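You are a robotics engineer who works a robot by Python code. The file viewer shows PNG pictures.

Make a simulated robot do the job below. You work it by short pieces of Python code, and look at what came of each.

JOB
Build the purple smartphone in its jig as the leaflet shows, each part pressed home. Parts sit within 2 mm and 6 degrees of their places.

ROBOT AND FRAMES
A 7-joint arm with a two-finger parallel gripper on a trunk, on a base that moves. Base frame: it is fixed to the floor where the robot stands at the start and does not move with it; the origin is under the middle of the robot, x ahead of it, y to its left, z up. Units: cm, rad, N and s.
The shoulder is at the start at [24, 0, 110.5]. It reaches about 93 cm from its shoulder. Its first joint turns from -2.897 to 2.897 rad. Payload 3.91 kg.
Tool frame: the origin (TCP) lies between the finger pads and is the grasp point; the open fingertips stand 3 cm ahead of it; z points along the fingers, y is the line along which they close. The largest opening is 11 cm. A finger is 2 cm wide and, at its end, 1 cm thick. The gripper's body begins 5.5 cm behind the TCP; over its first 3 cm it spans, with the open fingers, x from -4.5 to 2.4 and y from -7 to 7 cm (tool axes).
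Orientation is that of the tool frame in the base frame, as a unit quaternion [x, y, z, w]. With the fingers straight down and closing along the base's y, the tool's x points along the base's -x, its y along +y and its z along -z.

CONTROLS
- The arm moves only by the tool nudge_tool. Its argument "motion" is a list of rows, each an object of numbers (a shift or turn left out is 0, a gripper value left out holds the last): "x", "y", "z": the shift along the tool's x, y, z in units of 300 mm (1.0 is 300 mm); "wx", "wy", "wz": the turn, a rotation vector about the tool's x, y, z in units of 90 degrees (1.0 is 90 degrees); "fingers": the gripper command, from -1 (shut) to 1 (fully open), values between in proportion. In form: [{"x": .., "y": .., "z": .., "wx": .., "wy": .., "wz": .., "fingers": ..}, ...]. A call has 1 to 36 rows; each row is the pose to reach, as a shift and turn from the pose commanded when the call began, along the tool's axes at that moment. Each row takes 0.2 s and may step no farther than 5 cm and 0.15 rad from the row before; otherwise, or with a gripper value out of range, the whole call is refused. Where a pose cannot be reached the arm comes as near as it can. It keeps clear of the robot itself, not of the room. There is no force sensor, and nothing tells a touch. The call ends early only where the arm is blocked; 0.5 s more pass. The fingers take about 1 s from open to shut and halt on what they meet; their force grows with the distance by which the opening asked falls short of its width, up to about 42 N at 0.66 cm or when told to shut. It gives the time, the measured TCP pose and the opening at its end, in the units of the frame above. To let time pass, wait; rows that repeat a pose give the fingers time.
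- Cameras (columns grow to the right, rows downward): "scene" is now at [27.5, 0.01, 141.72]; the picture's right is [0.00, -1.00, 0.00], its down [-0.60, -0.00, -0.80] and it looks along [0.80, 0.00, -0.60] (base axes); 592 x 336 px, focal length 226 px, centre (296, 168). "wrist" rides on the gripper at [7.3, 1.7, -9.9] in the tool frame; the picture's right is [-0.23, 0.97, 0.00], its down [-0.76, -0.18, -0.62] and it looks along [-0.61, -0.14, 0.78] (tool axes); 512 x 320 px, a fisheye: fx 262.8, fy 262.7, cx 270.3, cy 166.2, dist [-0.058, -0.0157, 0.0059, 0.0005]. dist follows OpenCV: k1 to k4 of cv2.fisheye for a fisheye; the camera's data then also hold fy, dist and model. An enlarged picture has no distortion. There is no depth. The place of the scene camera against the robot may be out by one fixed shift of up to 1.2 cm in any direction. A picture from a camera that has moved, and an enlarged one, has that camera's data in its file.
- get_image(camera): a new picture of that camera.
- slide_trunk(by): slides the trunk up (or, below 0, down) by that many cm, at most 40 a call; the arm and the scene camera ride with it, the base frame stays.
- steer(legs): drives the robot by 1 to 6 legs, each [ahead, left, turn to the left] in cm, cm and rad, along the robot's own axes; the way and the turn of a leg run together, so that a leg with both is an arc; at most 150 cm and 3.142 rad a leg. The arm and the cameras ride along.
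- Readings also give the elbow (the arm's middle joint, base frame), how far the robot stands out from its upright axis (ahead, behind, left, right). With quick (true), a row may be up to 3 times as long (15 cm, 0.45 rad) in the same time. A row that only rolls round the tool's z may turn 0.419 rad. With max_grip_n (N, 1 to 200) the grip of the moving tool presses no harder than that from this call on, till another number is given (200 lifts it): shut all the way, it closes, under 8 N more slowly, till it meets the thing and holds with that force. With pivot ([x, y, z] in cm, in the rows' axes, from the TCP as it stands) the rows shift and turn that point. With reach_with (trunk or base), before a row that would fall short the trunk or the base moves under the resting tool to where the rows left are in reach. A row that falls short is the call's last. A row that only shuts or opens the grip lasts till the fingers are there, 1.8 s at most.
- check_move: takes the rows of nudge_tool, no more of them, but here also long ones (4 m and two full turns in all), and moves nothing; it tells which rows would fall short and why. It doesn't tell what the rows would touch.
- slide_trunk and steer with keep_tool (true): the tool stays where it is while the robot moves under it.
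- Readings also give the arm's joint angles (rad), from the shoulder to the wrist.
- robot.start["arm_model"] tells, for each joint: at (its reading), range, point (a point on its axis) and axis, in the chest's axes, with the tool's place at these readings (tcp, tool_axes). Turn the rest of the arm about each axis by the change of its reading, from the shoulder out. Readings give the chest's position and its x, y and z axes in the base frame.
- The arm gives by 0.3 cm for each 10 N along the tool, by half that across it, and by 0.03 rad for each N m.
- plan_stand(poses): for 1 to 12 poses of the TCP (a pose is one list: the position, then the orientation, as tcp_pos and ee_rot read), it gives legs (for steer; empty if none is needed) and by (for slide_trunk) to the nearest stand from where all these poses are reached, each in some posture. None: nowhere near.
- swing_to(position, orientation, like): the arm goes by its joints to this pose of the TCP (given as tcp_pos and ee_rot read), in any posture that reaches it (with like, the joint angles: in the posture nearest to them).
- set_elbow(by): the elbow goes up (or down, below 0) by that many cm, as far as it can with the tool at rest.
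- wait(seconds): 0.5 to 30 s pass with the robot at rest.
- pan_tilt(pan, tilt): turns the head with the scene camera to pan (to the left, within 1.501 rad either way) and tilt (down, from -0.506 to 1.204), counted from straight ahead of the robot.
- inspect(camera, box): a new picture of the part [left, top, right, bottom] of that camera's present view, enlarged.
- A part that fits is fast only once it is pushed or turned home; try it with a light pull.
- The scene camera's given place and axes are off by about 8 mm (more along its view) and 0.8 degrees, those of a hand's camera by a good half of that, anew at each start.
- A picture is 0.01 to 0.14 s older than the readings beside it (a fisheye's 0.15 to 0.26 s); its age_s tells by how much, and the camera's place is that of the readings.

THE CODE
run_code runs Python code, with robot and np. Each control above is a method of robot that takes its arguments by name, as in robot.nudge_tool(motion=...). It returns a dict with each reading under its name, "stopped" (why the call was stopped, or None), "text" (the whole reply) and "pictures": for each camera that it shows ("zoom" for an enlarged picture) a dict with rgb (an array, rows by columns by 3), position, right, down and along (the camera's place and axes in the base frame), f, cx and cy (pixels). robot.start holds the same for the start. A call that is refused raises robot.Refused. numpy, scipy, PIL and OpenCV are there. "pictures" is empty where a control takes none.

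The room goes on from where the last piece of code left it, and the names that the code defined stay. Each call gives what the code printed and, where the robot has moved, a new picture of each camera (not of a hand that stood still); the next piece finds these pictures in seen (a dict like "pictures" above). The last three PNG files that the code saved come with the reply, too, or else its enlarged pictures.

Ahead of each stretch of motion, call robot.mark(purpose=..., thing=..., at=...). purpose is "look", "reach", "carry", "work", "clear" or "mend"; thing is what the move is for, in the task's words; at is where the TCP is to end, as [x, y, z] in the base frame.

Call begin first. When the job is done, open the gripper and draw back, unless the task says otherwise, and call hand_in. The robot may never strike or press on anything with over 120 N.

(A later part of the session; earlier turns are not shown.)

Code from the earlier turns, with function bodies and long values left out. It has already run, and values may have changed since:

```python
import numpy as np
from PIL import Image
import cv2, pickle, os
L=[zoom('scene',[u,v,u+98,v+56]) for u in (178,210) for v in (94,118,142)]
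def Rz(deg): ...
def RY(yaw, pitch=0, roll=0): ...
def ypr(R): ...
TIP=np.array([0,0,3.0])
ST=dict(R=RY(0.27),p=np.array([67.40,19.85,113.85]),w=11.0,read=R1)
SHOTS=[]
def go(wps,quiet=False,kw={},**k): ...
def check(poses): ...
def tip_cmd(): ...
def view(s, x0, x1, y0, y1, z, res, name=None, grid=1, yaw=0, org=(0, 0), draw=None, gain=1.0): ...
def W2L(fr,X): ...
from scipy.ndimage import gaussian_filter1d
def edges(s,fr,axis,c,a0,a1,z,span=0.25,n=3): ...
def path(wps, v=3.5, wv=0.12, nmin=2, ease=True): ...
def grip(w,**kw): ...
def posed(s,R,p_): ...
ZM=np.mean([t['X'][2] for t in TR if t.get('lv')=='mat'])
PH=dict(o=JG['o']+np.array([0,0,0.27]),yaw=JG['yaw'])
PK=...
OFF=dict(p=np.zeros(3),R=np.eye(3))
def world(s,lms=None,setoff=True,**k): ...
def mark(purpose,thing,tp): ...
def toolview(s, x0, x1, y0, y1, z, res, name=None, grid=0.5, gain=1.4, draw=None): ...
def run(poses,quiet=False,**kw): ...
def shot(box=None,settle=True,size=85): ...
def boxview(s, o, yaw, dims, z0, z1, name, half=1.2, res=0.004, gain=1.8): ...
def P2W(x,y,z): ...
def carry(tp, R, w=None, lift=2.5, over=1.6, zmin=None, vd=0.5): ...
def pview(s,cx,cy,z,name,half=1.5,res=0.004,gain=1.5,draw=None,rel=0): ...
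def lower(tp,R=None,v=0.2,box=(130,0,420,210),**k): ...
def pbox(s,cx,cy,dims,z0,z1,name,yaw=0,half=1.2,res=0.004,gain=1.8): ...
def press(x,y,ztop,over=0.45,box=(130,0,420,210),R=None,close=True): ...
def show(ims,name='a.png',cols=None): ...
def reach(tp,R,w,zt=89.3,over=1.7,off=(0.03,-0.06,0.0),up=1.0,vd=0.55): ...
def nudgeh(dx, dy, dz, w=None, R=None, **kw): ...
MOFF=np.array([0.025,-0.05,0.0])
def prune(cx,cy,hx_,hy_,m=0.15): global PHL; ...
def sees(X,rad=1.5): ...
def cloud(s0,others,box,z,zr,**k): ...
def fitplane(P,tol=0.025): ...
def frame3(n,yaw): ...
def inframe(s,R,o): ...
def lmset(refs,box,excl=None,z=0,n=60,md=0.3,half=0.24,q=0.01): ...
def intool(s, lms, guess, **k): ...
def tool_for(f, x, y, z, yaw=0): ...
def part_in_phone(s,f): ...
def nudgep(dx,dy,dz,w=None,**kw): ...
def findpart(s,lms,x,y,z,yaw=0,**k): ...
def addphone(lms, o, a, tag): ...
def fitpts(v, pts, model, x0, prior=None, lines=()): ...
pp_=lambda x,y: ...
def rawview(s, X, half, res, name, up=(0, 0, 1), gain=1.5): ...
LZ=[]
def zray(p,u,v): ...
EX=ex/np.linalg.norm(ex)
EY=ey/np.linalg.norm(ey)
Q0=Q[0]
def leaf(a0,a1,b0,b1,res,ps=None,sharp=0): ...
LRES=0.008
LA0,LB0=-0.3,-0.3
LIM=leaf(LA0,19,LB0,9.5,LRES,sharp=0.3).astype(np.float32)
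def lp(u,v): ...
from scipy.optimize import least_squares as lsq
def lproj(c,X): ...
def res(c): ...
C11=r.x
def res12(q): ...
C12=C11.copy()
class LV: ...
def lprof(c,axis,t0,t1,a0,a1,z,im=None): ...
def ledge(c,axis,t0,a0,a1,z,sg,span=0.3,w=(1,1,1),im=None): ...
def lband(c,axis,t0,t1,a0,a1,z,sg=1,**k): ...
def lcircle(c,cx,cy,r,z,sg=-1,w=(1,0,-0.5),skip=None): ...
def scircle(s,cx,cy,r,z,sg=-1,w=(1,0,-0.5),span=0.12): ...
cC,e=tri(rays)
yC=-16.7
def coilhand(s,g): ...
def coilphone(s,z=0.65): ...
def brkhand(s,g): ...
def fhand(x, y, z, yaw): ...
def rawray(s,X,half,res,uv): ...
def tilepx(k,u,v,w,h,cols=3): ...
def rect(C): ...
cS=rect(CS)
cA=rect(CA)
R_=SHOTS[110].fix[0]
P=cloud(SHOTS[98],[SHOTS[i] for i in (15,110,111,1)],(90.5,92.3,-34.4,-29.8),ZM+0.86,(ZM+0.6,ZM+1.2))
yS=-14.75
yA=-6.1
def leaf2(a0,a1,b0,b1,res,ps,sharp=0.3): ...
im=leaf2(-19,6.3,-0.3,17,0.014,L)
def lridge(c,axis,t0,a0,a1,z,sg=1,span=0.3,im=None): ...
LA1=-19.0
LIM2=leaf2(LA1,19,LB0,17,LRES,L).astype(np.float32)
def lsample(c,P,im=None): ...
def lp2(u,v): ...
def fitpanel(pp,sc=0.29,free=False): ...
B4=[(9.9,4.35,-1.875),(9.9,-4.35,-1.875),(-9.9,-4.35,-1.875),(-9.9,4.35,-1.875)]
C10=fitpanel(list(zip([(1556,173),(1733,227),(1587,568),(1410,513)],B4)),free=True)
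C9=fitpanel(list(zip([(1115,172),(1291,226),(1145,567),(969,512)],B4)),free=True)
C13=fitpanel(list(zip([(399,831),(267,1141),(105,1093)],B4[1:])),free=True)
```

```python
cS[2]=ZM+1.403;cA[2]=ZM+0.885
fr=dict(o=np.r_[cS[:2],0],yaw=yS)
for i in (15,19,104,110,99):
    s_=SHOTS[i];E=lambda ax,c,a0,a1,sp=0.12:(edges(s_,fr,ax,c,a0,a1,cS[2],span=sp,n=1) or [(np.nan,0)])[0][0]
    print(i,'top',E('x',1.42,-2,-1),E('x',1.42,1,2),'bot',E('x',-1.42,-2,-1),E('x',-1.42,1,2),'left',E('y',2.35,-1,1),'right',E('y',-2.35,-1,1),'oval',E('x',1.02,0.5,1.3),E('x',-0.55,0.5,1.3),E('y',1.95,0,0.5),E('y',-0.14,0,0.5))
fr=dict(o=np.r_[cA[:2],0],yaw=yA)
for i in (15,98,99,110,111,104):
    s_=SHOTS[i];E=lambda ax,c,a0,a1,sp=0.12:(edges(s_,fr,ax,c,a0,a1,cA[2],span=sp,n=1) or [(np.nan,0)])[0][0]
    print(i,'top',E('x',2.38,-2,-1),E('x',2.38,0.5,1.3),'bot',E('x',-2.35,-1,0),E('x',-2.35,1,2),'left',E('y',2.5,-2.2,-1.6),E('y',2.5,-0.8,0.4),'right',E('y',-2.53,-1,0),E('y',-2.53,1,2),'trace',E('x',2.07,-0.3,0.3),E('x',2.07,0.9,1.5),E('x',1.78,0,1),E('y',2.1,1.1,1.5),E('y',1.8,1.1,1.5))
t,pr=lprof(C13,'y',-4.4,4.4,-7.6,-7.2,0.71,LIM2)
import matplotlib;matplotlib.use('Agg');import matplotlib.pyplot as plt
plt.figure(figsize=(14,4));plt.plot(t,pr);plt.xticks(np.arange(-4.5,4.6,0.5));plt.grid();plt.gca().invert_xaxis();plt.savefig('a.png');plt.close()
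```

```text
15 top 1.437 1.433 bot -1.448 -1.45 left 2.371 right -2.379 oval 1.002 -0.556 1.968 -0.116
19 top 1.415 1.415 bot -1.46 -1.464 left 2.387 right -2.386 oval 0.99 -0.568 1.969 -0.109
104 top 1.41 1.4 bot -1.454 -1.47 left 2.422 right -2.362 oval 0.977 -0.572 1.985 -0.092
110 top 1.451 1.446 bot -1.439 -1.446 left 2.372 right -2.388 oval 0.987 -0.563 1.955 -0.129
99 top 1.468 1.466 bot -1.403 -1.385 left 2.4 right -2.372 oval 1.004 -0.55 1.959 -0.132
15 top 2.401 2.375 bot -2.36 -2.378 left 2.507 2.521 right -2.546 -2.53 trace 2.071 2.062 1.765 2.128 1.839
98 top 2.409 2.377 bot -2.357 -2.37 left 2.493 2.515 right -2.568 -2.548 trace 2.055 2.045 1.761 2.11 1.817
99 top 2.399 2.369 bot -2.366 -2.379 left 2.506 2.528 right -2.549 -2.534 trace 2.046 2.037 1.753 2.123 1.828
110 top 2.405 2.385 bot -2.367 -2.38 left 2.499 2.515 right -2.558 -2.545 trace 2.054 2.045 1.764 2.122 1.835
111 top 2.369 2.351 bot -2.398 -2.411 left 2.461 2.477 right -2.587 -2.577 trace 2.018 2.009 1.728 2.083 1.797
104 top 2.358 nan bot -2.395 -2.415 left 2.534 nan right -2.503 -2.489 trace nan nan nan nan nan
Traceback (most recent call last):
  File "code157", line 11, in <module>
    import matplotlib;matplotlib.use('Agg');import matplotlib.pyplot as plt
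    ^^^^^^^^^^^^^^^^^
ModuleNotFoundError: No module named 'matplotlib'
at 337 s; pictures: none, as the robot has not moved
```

```python
cS2=cS+Rz(yS)@np.array([-0.008,0,0]);yS2=yS+0.1;RS=Rz(yS2)
cA2=cA+Rz(yA)@np.array([0.01,-0.018,0]);yA2=yA+0.55;RA=Rz(yA2)
PK['spk']=(-6.56,-0.89);PK['ant']=(5.56,-1.05)
def ringmarks(refs,pts,half=0.3): return [dict(X=np.array([x,y,0.]),refs=refs,half=half) for x,y in pts]
refs=[inframe(SHOTS[i],RS,cS2) for i in (110,15,19)]
SP=ringmarks(refs,[(0.225+a_*0.55,0.925+b_*0.82) for a_ in(-1,1) for b_ in(-1,1)]+[(0.225+a_*0.42,0.925+b_*0.68) for a_ in(-1,1) for b_ in(-1,1)],half=0.33)
refs=[inframe(SHOTS[i],RA,cA2) for i in (98,110,15)]
AN=ringmarks(refs,[(0.98,1.98),(1.85,1.93),(1.88,-0.5),(1.38,-0.57),(1.36,-2.0),(1.62,-0.55)],half=0.3)
tp=cS2+[0,0,-0.13]
wps=reach(tp,RY(yS2+180),5.7,zt=90.0,off=(0.03,-0.06,0));ps=path(wps);check(ps)
mark('reach','speaker cover',tp)
run(ps,quiet=True)
s=shot((20,0,490,220));world(s);sS0=s
f=intool(s,SP,inframe(s,RS,cS2).fix,sr=0.004,sp=0.1)
toolview(s,-3,3,-3.8,3.8,0.13,0.008,'a.png',gain=2)
print(s.read['joint angles'])
```

```text
every row is in reach
locate: n 4 of 10 inl 4 med 0.24 sd deg [0.055 0.062 0.036] cm [0.008 0.008 0.018] | shift [-0.01  -0.023 -0.005] [-0.009 -0.017 -0.044]
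shot 122 tip [ 82.988 -29.596  86.397] in phone [  3.298 -28.476  -0.997] tip-cmd [ 0.058 -0.067  0.005] [0.129 0.091 0.22 ] w 5.72
locate: n 8 of 8 inl 8 med 0.21 sd deg [0.206 0.215 0.145] cm [0.02  0.007 0.036] | shift [ 0.003 -0.012  0.022] [ 0.003 -0.074  0.01 ]
tip in part [ 0.032 -0.012 -0.103] [-179.868    0.017    0.23 ]
[-0.23, 1.852, 1.806, 1.85, 1.358, 1.278, -1.297]
at 340 s; pictures: scene, wrist, a.png
```

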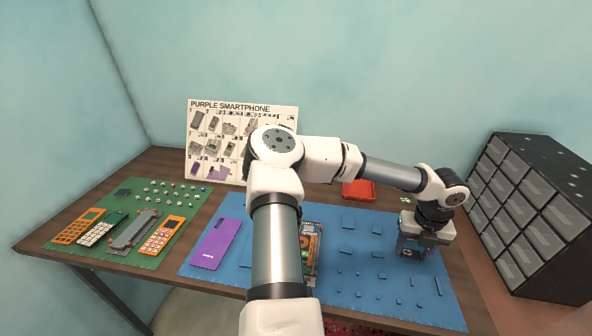

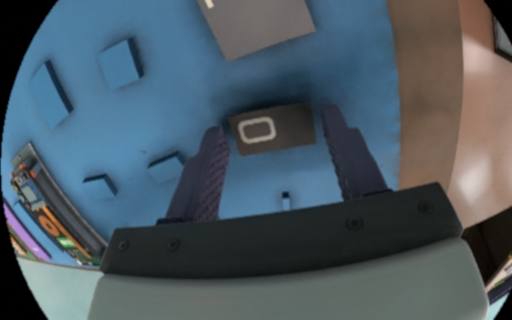

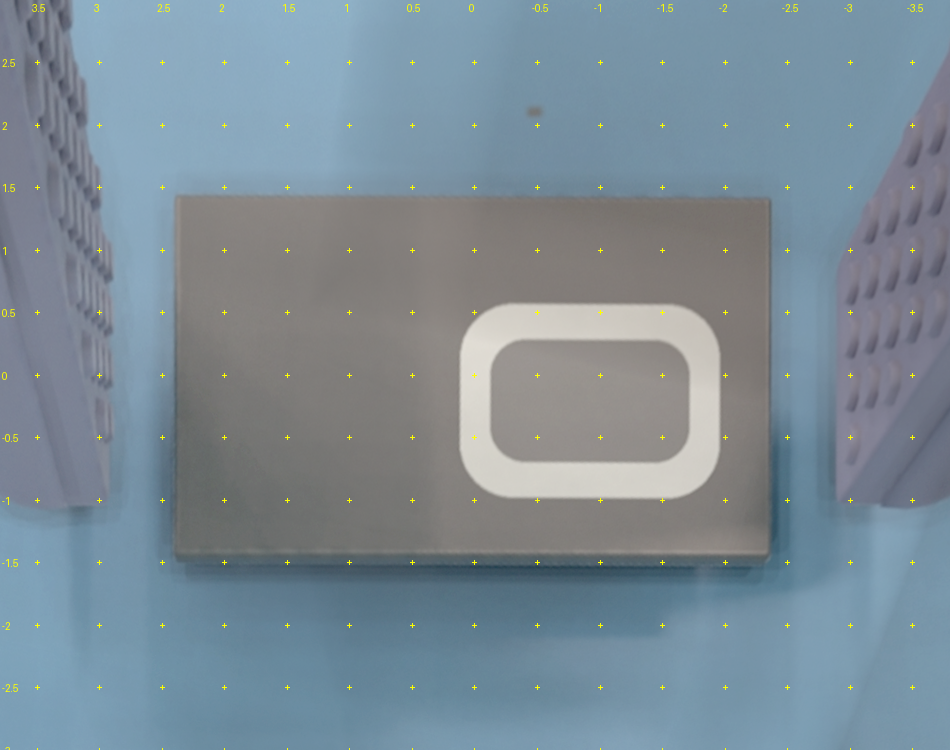

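```python
grip(0,max_grip_n=7,quiet=True)
s=shot((130,0,420,210));sS1=s
f=intool(s,SP,f,sr=0.006,sp=0.1);print(s.read['width'])
assert 4.55<s.read['width']<4.85
prune(*PK['brk'],0.4,2.2,0.25)
OFF.update(p=MOFF+[0,0.0,-0.02],R=np.eye(3))
tg,Rg=tool_for(f,*PK['spk'],0.71+0.7);print(ypr(Rg),W2L(PH,tg))
mark('carry','speaker cover',tool_for(f,*PK['spk'],0.83)[0])
go(carry(tg,Rg,zmin=90.3,over=1.2),quiet=True)
s=shot((60,0,470,210))
prune(*PK['spk'],1.6,2.5,0.4)
world(s);f=intool(s,SP,f,sr=0.006,sp=0.1);o,a=part_in_phone(s,f)
pview(s,-3,0,0.6,'a.png',half=(6.2,4.3),res=0.01)
```

```text
locate: n 8 of 8 inl 8 med 0.22 sd deg [0.287 0.303 0.177] cm [0.021 0.007 0.037] | shift [-0.001 -0.011 -0.013] [359.859   0.123  -0.12 ]
tip in part [ 0.031 -0.023 -0.116] [179.99   0.14   0.11]
4.76
[169.269   0.14    0.11 ] [-6.529 -0.913  1.294]
locate: n 59 of 62 inl 49 med 0.37 sd deg [0.013 0.024 0.01 ] cm [0.001 0.002 0.004] | shift [-0.029 -0.016 -0.003] [ 0.036  0.005 -0.005]
shot 124 tip [78.542 -0.669 88.718] in phone [-6.452 -0.882  1.323] tip-cmd [ 0.107 -0.033  0.01 ] [0.001 0.042 0.04 ] w 4.76
locate: n 8 of 8 inl 8 med 0.18 sd deg [0.286 0.3   0.172] cm [0.021 0.007 0.037] | shift [-0.003 -0.    -0.006] [ 0.008  0.035 -0.11 ]
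tip in part [ 0.028 -0.024 -0.122] [179.998   0.175   0.   ]
part in phone [-6.479 -0.858  1.446] ypr [-0.006 -0.008  0.15 ]
at 346 s; pictures: scene, wrist, a.png
```

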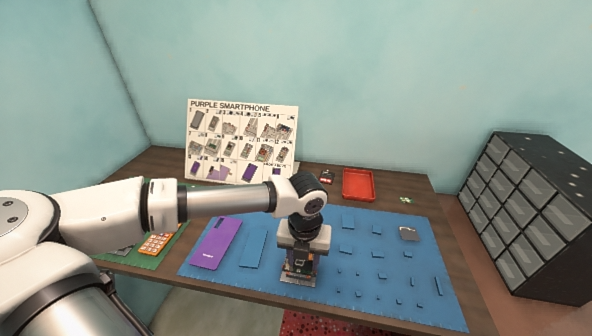

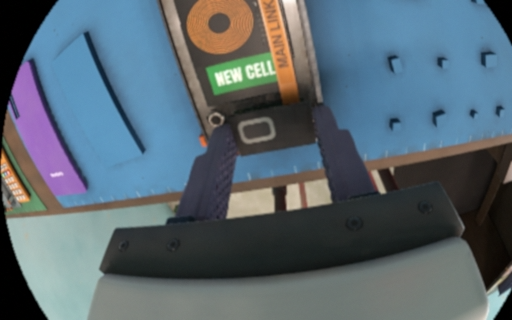

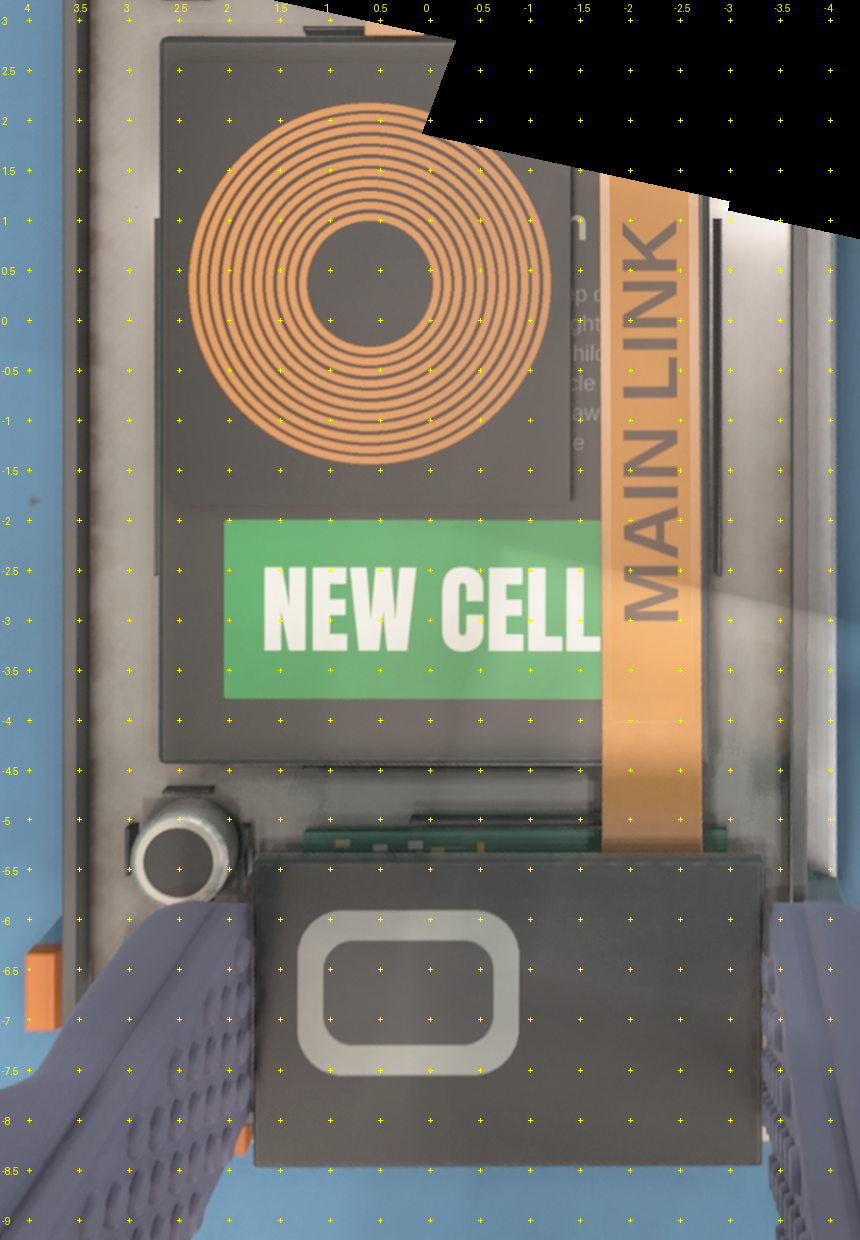

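```python
OFF['p']=0.75*OFF['p']+0.25*MOFF;OFF['R']=np.eye(3)
tg,Rg=tool_for(f,*PK['spk'],0.83)
s=lower(tg,Rg,v=0.15);f=intool(s,SP,f,sr=0.006,sp=0.1);o,a=part_in_phone(s,f)
pbox(s,*PK['spk'],(2.88,4.76),o[2]-0.12,o[2],'a.png',half=(2.4,3.4),res=0.007)
```

```text
shot 125 tip [78.439 -0.713 88.088] in phone [-6.545 -0.943  0.693] tip-cmd [ 0.069 -0.064 -0.007] [-0.042  0.067  0.239] w 4.76
locate: n 8 of 8 inl 8 med 0.10 sd deg [0.285 0.3   0.171] cm [0.02  0.007 0.036] | shift [-0.005 -0.    -0.008] [-359.986    0.035    0.028]
tip in part [ 0.023 -0.024 -0.13 ] [-179.988    0.21     0.028]
part in phone [-6.568 -0.92   0.824] ypr [-0.056 -0.031  0.21 ]
at 348 s; pictures: scene, wrist, a.png
```

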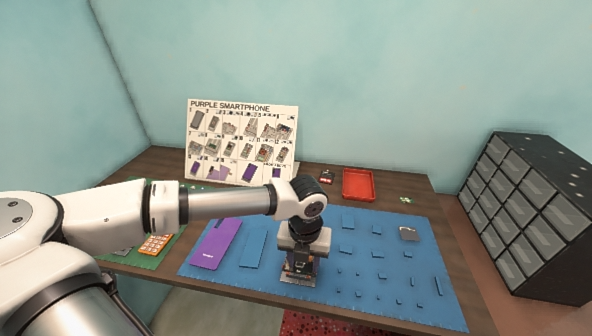

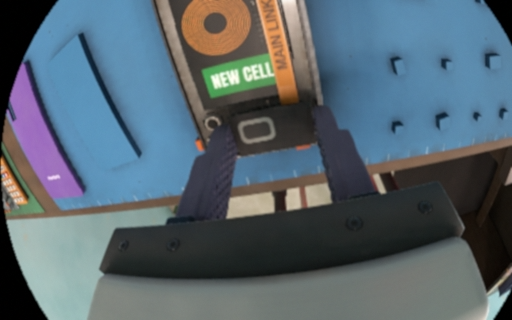

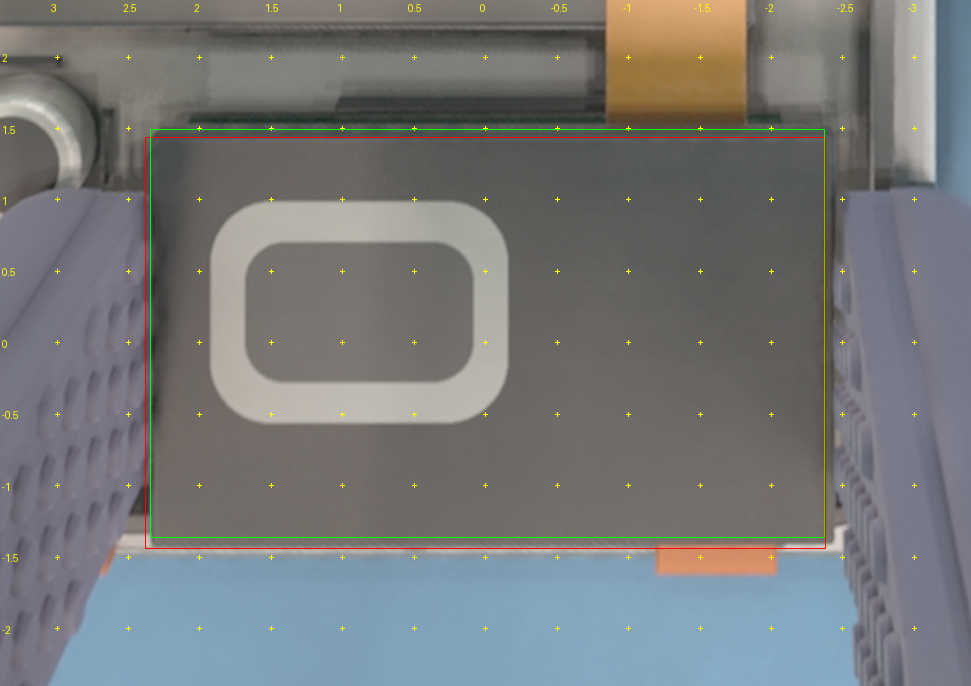

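```python
grip(5.25,quiet=True)
mark('work','speaker cover (press home)',P2W(-6.4,-0.4,0.77))
go([(tip_cmd()+[0,0,0.5],ST['R'],None,0.3)],quiet=True)
s=shot((130,0,420,210));world(s,setoff=False,quiet=True);sS2=s
o,a=findpart(s,SP,*PK['spk'],0.8,sr=0.01,sp=0.1)
pbox(s,*PK['spk'],(2.88,4.76),o[2]-0.12,o[2],'a.png',half=(2.4,3.4),res=0.007)
```

```text
shot 126 tip [78.418 -0.737 88.573] in phone [-6.56  -0.971  1.179] tip-cmd [ 0.048 -0.088 -0.022] [-0.026  0.035  0.24 ] w 5.26
locate: n 8 of 8 inl 8 med 0.09 sd deg [0.406 0.432 0.207] cm [0.021 0.008 0.04 ] | shift [-0.071 -0.005 -0.007] [ 0.006 -0.053 -0.025]
part in phone [-6.489 -0.885  0.807] ypr [-0.006 -0.053  0.025]
at 350 s; pictures: scene, wrist, a.png
```

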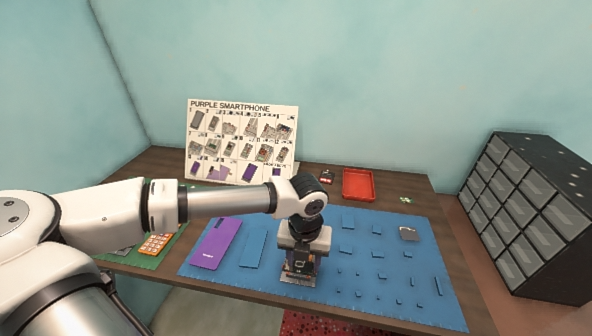

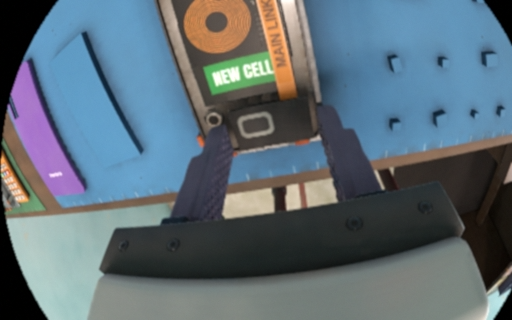

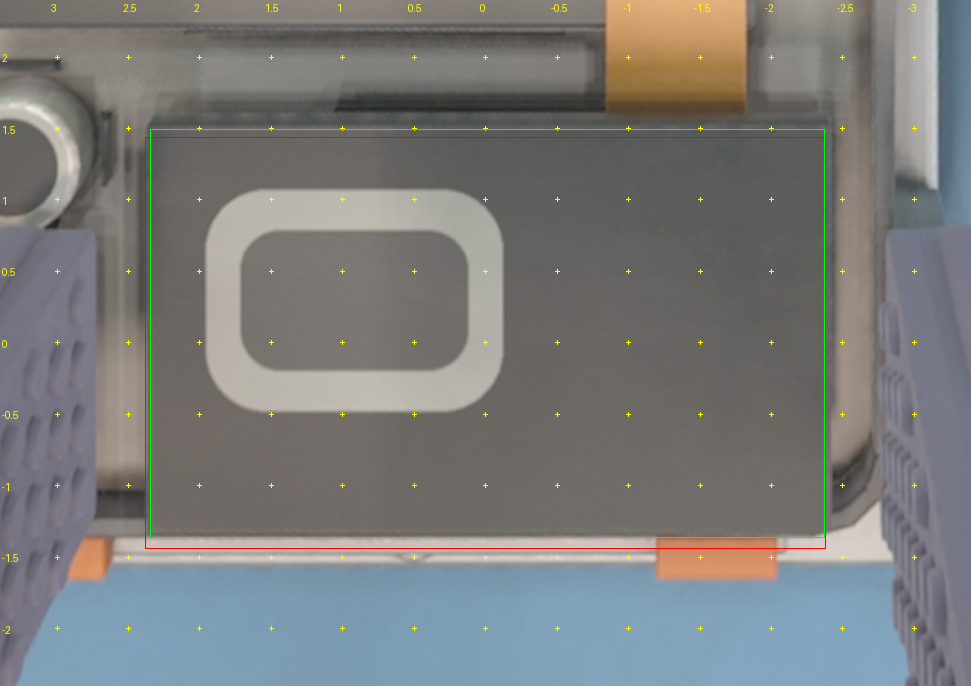

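```python
PK['spk']=(-6.49,-0.888);PK['ant']=(5.60,-1.05)
OFF['p']=np.array([0.045,-0.07,-0.01])
s=press(-6.45,-0.6,0.71,over=0.55)
pbox(s,*PK['spk'],(2.88,4.78),0.71-0.12,0.71,'a.png',half=(2.4,3.4),res=0.007)
for k,i in enumerate((122,123)): boxview(SHOTS[i] if SHOTS[i].fix is not None else posed(SHOTS[i],*SHOTS[122].fix),cA2,yA2,(4.76,5.06),cA[2]-0.08,cA[2],'t%d.png'%k,half=(3,3.1),res=0.01,gain=2.2)
show(['t0.png','t1.png'],'b.png')
```

```text
shot 127 tip [78.624 -0.352 88.146] in phone [-6.429 -0.554  0.751] tip-cmd [ 0.074 -0.029  0.481] [-0.013  0.108  0.298] w 0.0
at 356 s; pictures: scene, wrist, a.png, b.png
```

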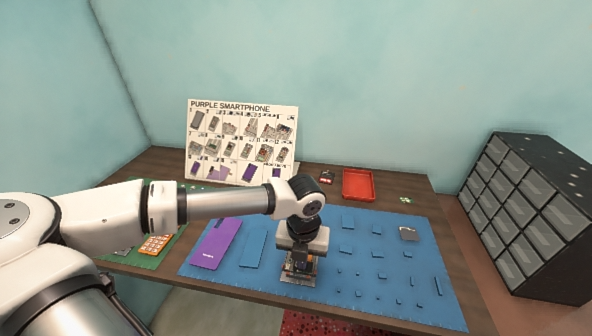

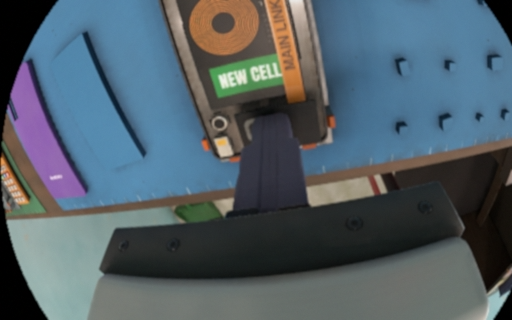

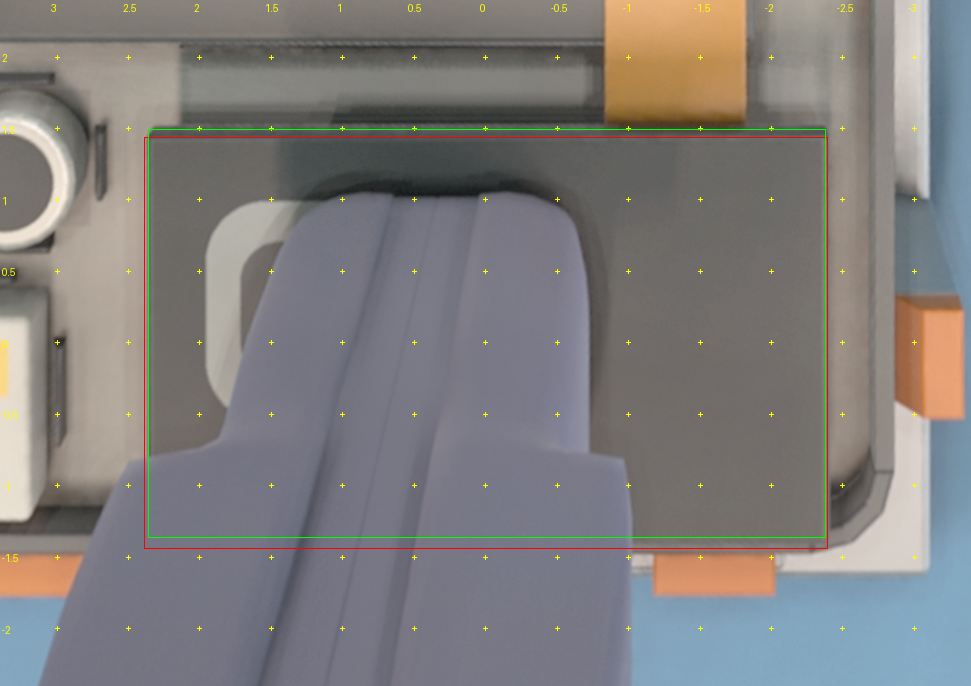

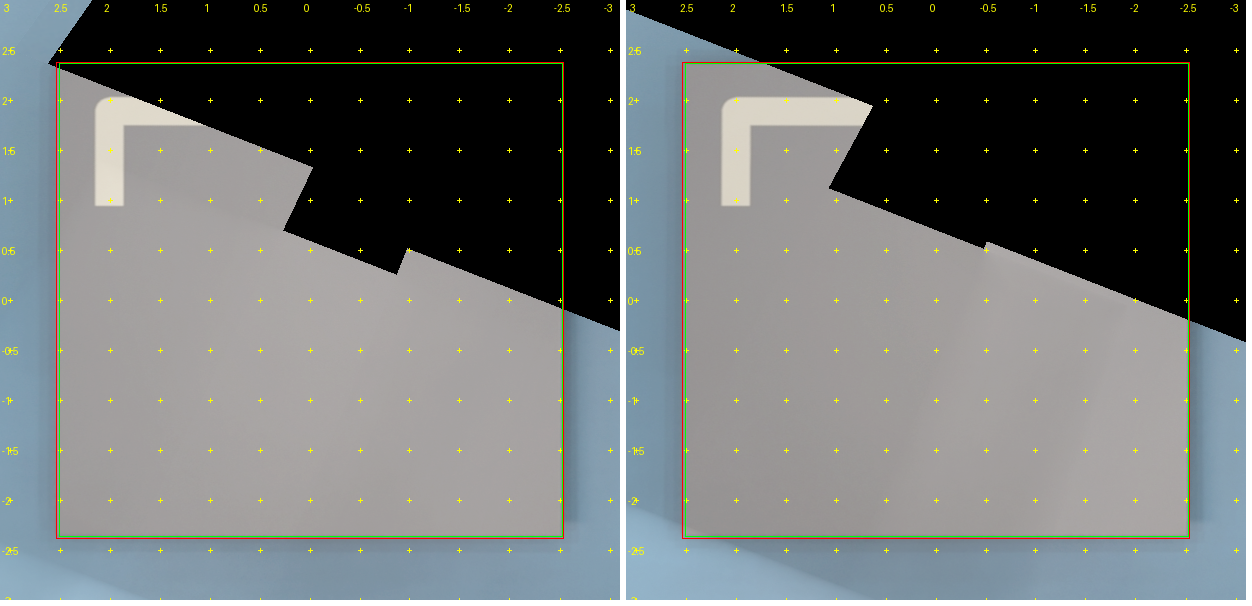

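```python
tp=cA2+RA@np.array([-0.25,0,-0.11])
wps=reach(tp,RY(yA2+180),6.0,zt=90.0,off=(0.05,-0.065,0));ps=path(wps);check(ps)
mark('reach','antenna cover',tp)
run(ps,quiet=True)
s=shot((20,0,490,220));world(s);sA0=s
f=intool(s,AN,inframe(s,RA,cA2).fix,sr=0.003,sp=0.1)
toolview(s,-3.4,3.4,-3.8,3.8,0.11,0.008,'a.png',gain=2)
print(s.read['joint angles'])
```

```text
every row is in reach
locate: too few 2 6
shot 128 tip [ 89.488 -31.877  85.969] in phone [ 10.109 -29.508  -1.426] tip-cmd [-0.066 -0.019  0.075] [ 0.183 -0.11  -0.185] w 6.02
locate: n 5 of 6 inl 5 med 0.22 sd deg [0.161 0.171 0.116] cm [0.014 0.005 0.032] | shift [0.089 0.004 0.093] [-0.06   0.008 -0.026]
tip in part [-0.281  0.039  0.057] [-179.878   -0.102   -0.211]
[-0.154, 1.759, 1.784, 1.583, 1.377, 1.356, -1.288]
at 360 s; pictures: scene, wrist, a.png
```

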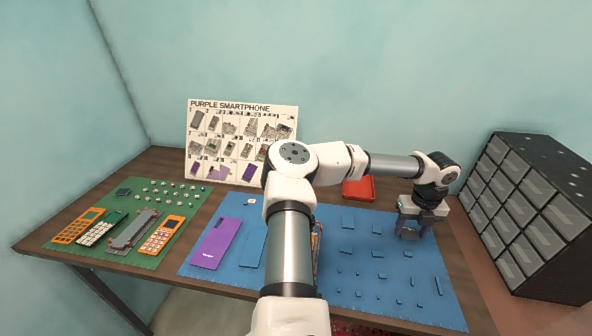

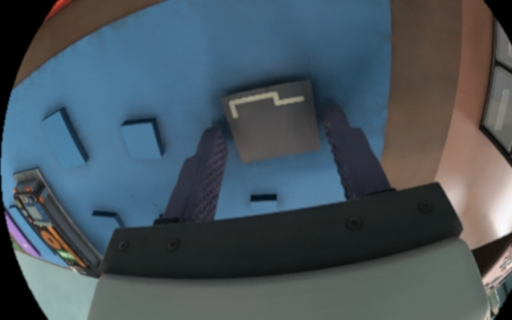

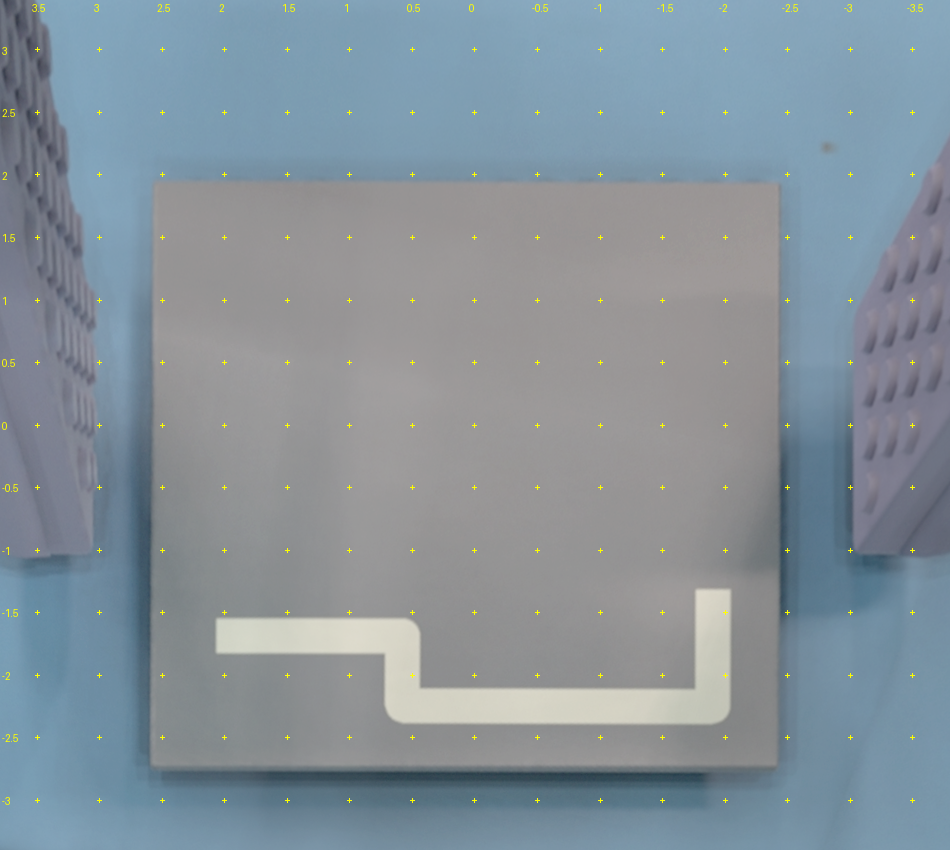

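```python
nudgeh(0,0.03,-0.16,quiet=True)
s=shot((130,0,420,210));sA1=s
f=intool(s,AN,(f[0],f[1]+[0,0,-0.16]),sr=0.003,sp=0.1);print(np.array(s.read['tcp_pos'])-np.array(sA0.read['tcp_pos']))
z_=-(f[1]+f[0]@TIP)[2]
toolview(s,-3.4,3.4,-3.8,3.8,z_,0.008,'a.png',gain=2)
```

```text
locate: n 5 of 6 inl 5 med 0.14 sd deg [0.16  0.171 0.115] cm [0.014 0.005 0.03 ] | shift [ 0.117 -0.098 -0.024] [ 0.025 -0.009  0.011]
tip in part [-0.164 -0.059 -0.127] [-179.852   -0.111   -0.199]
[ 0.19 -0.07 -0.13]
at 361 s; pictures: scene, wrist, a.png
```

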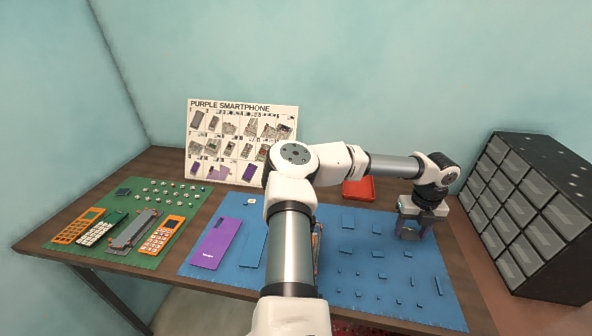

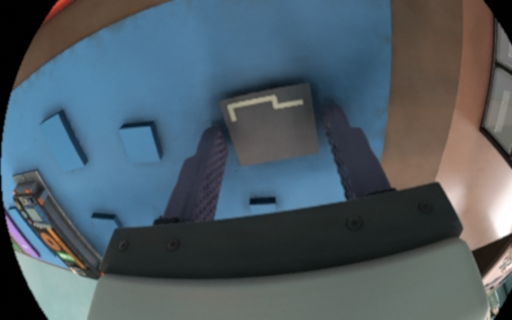

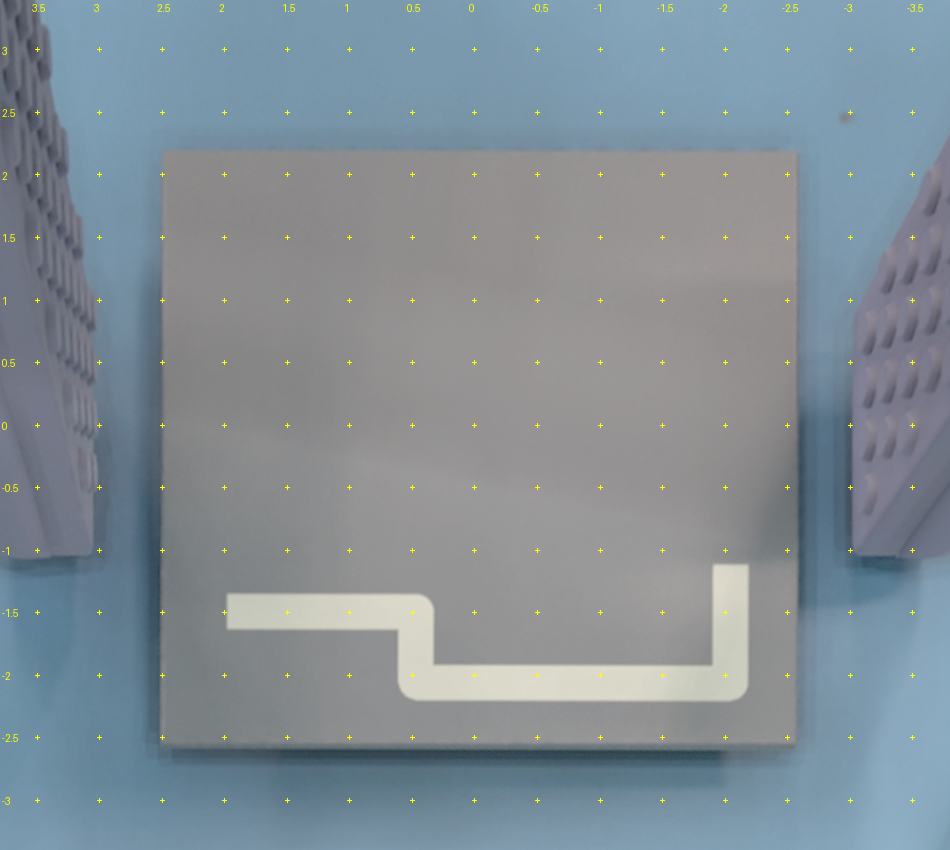

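```python
grip(0,max_grip_n=7,quiet=True)
s=shot((130,0,420,210));sA2=s
f=intool(s,AN,f,sr=0.006,sp=0.1);print(s.read['width'])
assert 4.9<s.read['width']<5.15
OFF.update(p=np.array([0.045,-0.07,-0.03]),R=np.eye(3))
PA=(PK['ant'][0]-0.02,PK['ant'][1]+0.016)
tg,Rg=tool_for(f,*PA,0.71+0.75);print(ypr(Rg),W2L(PH,tg))
mark('carry','antenna cover',tool_for(f,*PA,0.83)[0])
go(carry(tg,Rg,zmin=90.3,over=1.2),quiet=True)
s=shot((60,0,470,210))
prune(*PK['ant'],2.5,2.6,0.3)
world(s);f=intool(s,AN,f,sr=0.006,sp=0.1);o,a=part_in_phone(s,f)
pview(s,4,0,0.6,'a.png',half=(6.2,4.8),res=0.01)
```

```text
locate: n 5 of 6 inl 5 med 0.15 sd deg [0.292 0.336 0.163] cm [0.015 0.007 0.031] | shift [-0.007  0.025 -0.009] [ 0.022 -0.025  0.027]
tip in part [-0.171 -0.034 -0.136] [-179.83    -0.135   -0.172]
5.02
[169.449  -0.135  -0.172] [ 5.409 -1.068  1.324]
locate: n 24 of 26 inl 24 med 0.16 sd deg [0.033 0.058 0.018] cm [0.006 0.003 0.005] | shift [ 0.071 -0.005 -0.032] [-0.029 -0.014 -0.031]
shot 131 tip [90.087 -3.118 88.639] in phone [ 5.348 -1.14   1.244] tip-cmd [-0.029 -0.129 -0.111] [ 0.18  -0.077 -0.022] w 5.02
locate: n 5 of 6 inl 5 med 0.15 sd deg [0.291 0.336 0.163] cm [0.015 0.007 0.031] | shift [0.002 0.003 0.002] [-0.029  0.006 -0.018]
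tip in part [-0.169 -0.031 -0.134] [-179.859   -0.129   -0.19 ]
part in phone [ 5.517 -1.108  1.377] ypr [ 0.209  0.083 -0.004]
at 366 s; pictures: scene, wrist, a.png
```

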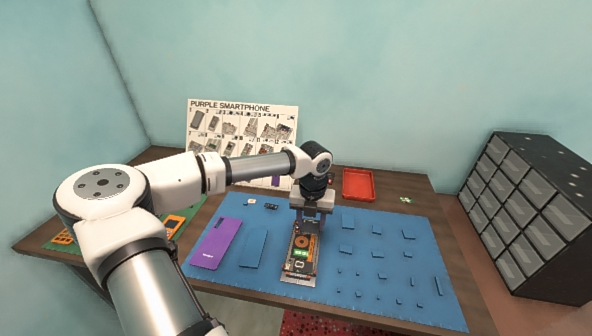

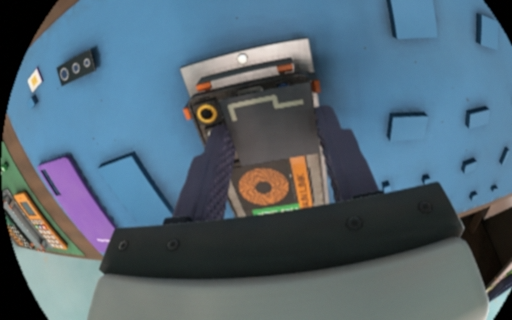

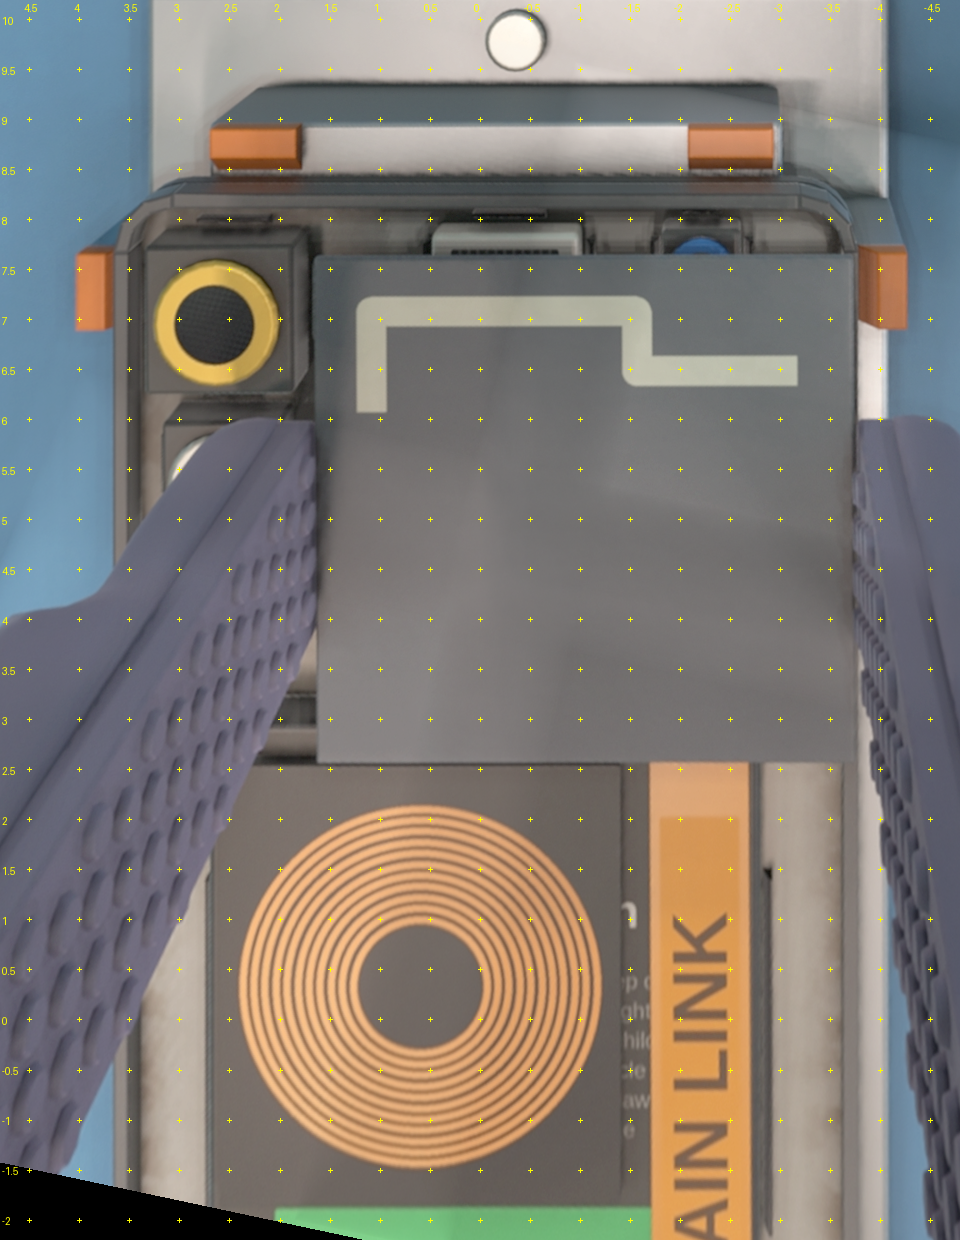

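```python
OFF['p']=0.5*OFF['p']+0.5*np.array([0.04,-0.05,-0.02]);OFF['R']=np.eye(3)
tg,Rg=tool_for(f,*PA,0.85)
s=lower(tg,Rg,v=0.15);f=intool(s,AN,f,sr=0.006,sp=0.1);o,a=part_in_phone(s,f)
pbox(s,*PK['ant'],(4.76,5.08),o[2]-0.08,o[2],'a.png',half=(3.4,3.6),res=0.008)
```

```text
shot 132 tip [90.145 -3.023 88.159] in phone [ 5.387 -1.036  0.764] tip-cmd [-0.013 -0.057 -0.018] [ 0.238 -0.048  0.013] w 5.02
locate: n 5 of 6 inl 5 med 0.15 sd deg [0.292 0.336 0.164] cm [0.015 0.007 0.032] | shift [-0.001 -0.001  0.001] [-0.018 -0.013  0.056]
tip in part [-0.17  -0.032 -0.132] [-179.877   -0.142   -0.134]
part in phone [ 5.556 -1.003  0.896] ypr [ 0.256  0.035 -0.044]
at 368 s; pictures: scene, wrist, a.png
```

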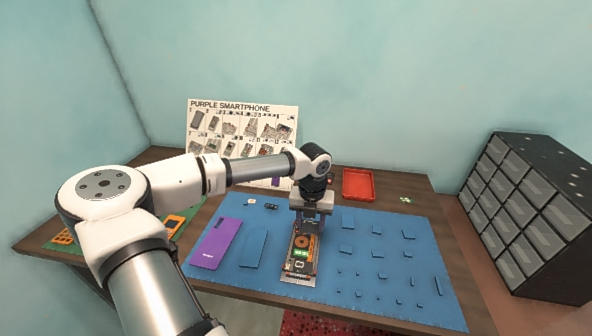

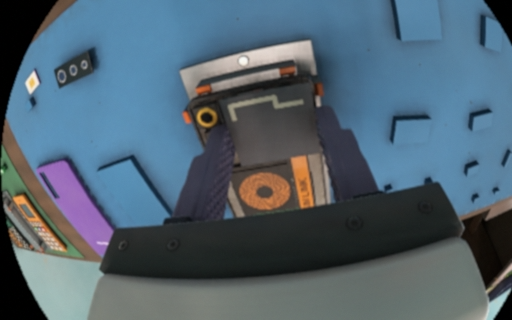

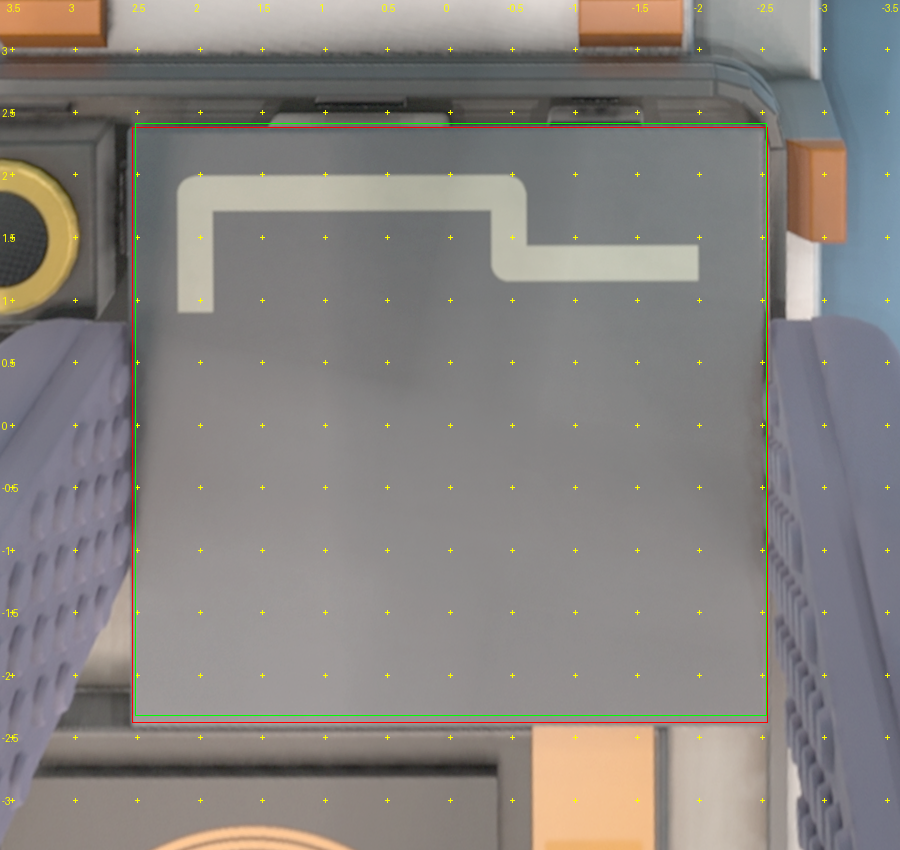

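```python
nudgep(0,-0.015,-0.06,5.55)
mark('work','antenna cover (press home)',P2W(5.4,-1.05,0.77))
go([(tip_cmd()+[0,0,0.5],ST['R'],None,0.3)],quiet=True)
s=shot((130,0,420,210));world(s,setoff=False,quiet=True);sA3=s
o,a=findpart(s,AN,*PA,0.8,sr=0.01,sp=0.1)
pbox(s,*PK['ant'],(4.76,5.08),o[2]-0.08,o[2],'a.png',half=(3.4,3.6),res=0.008)
```

```text
shot 133 tip [90.066 -3.013 88.609] in phone [ 5.307 -1.04   1.214] tip-cmd [-0.089 -0.031 -0.008] [ 0.224 -0.064 -0.001] w 5.5
locate: n 5 of 6 inl 5 med 0.19 sd deg [0.438 0.544 0.212] cm [0.016 0.006 0.036] | shift [ 0.114 -0.002  0.036] [-0.347 -0.008 -0.089]
part in phone [ 5.466 -1.031  0.764] ypr [ 0.346 -0.008  0.089]
at 371 s; pictures: scene, wrist, a.png
```

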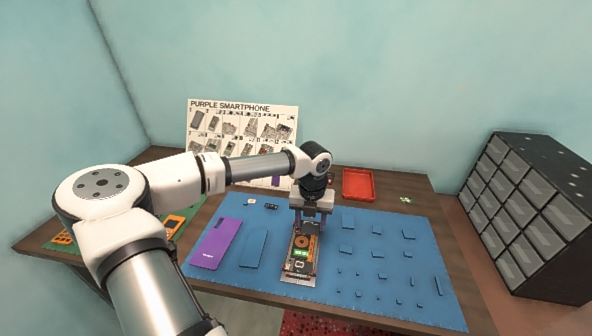

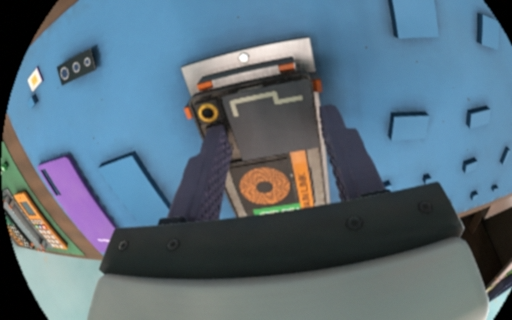

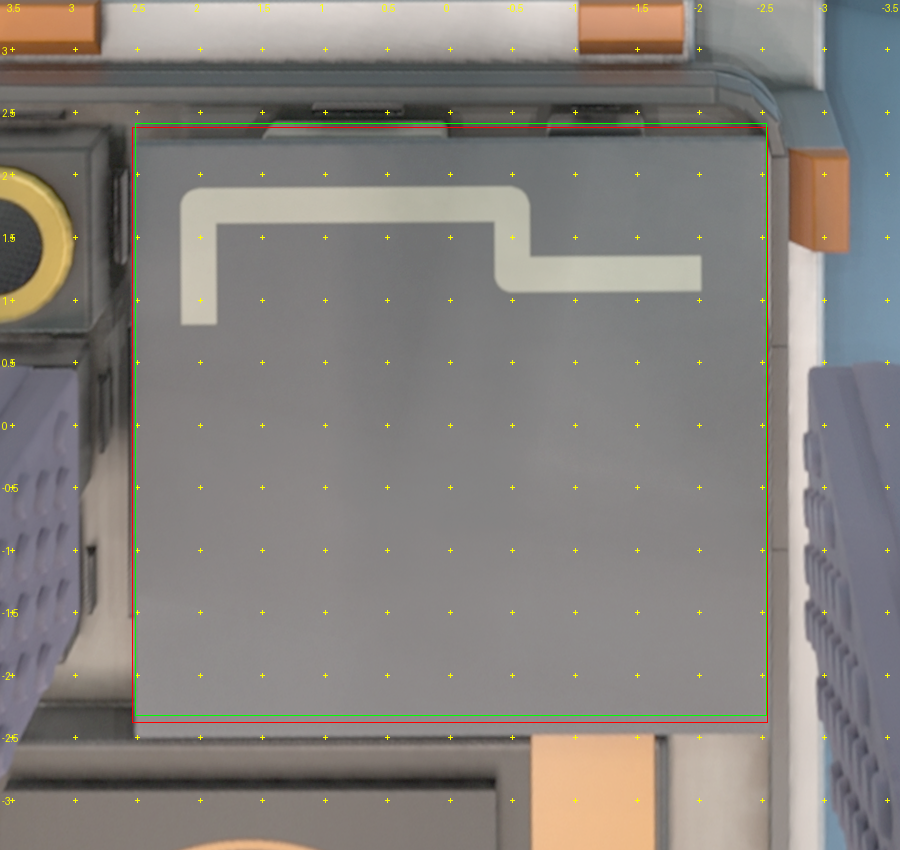

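```python
OFF['p']=np.array([-0.04,-0.04,-0.01])
s=press(5.25,-1.05,0.69,over=0.58);sA4=s
o,a=findpart(s,AN,5.47,-1.03,0.72,sr=0.01,sp=0.1)
pbox(s,5.49,-1.05,(4.76,5.08),o[2]-0.08,o[2],'a.png',half=(3.4,3.6),res=0.008)
```

```text
locate: too few 2 2
shot 134 tip [89.979 -2.969 88.127] in phone [ 5.214 -1.014  0.732] tip-cmd [-0.069  0.002  0.512] [0.263 0.011 0.149] w 0.01
locate: n 5 of 6 inl 5 med 0.22 sd deg [0.432 0.541 0.21 ] cm [0.015 0.007 0.035] | shift [-0.006  0.02   0.087] [-0.319  0.037 -0.127]
part in phone [ 5.476 -1.049  0.632] ypr [0.319 0.037 0.126]
at 377 s; pictures: scene, wrist, a.png
```

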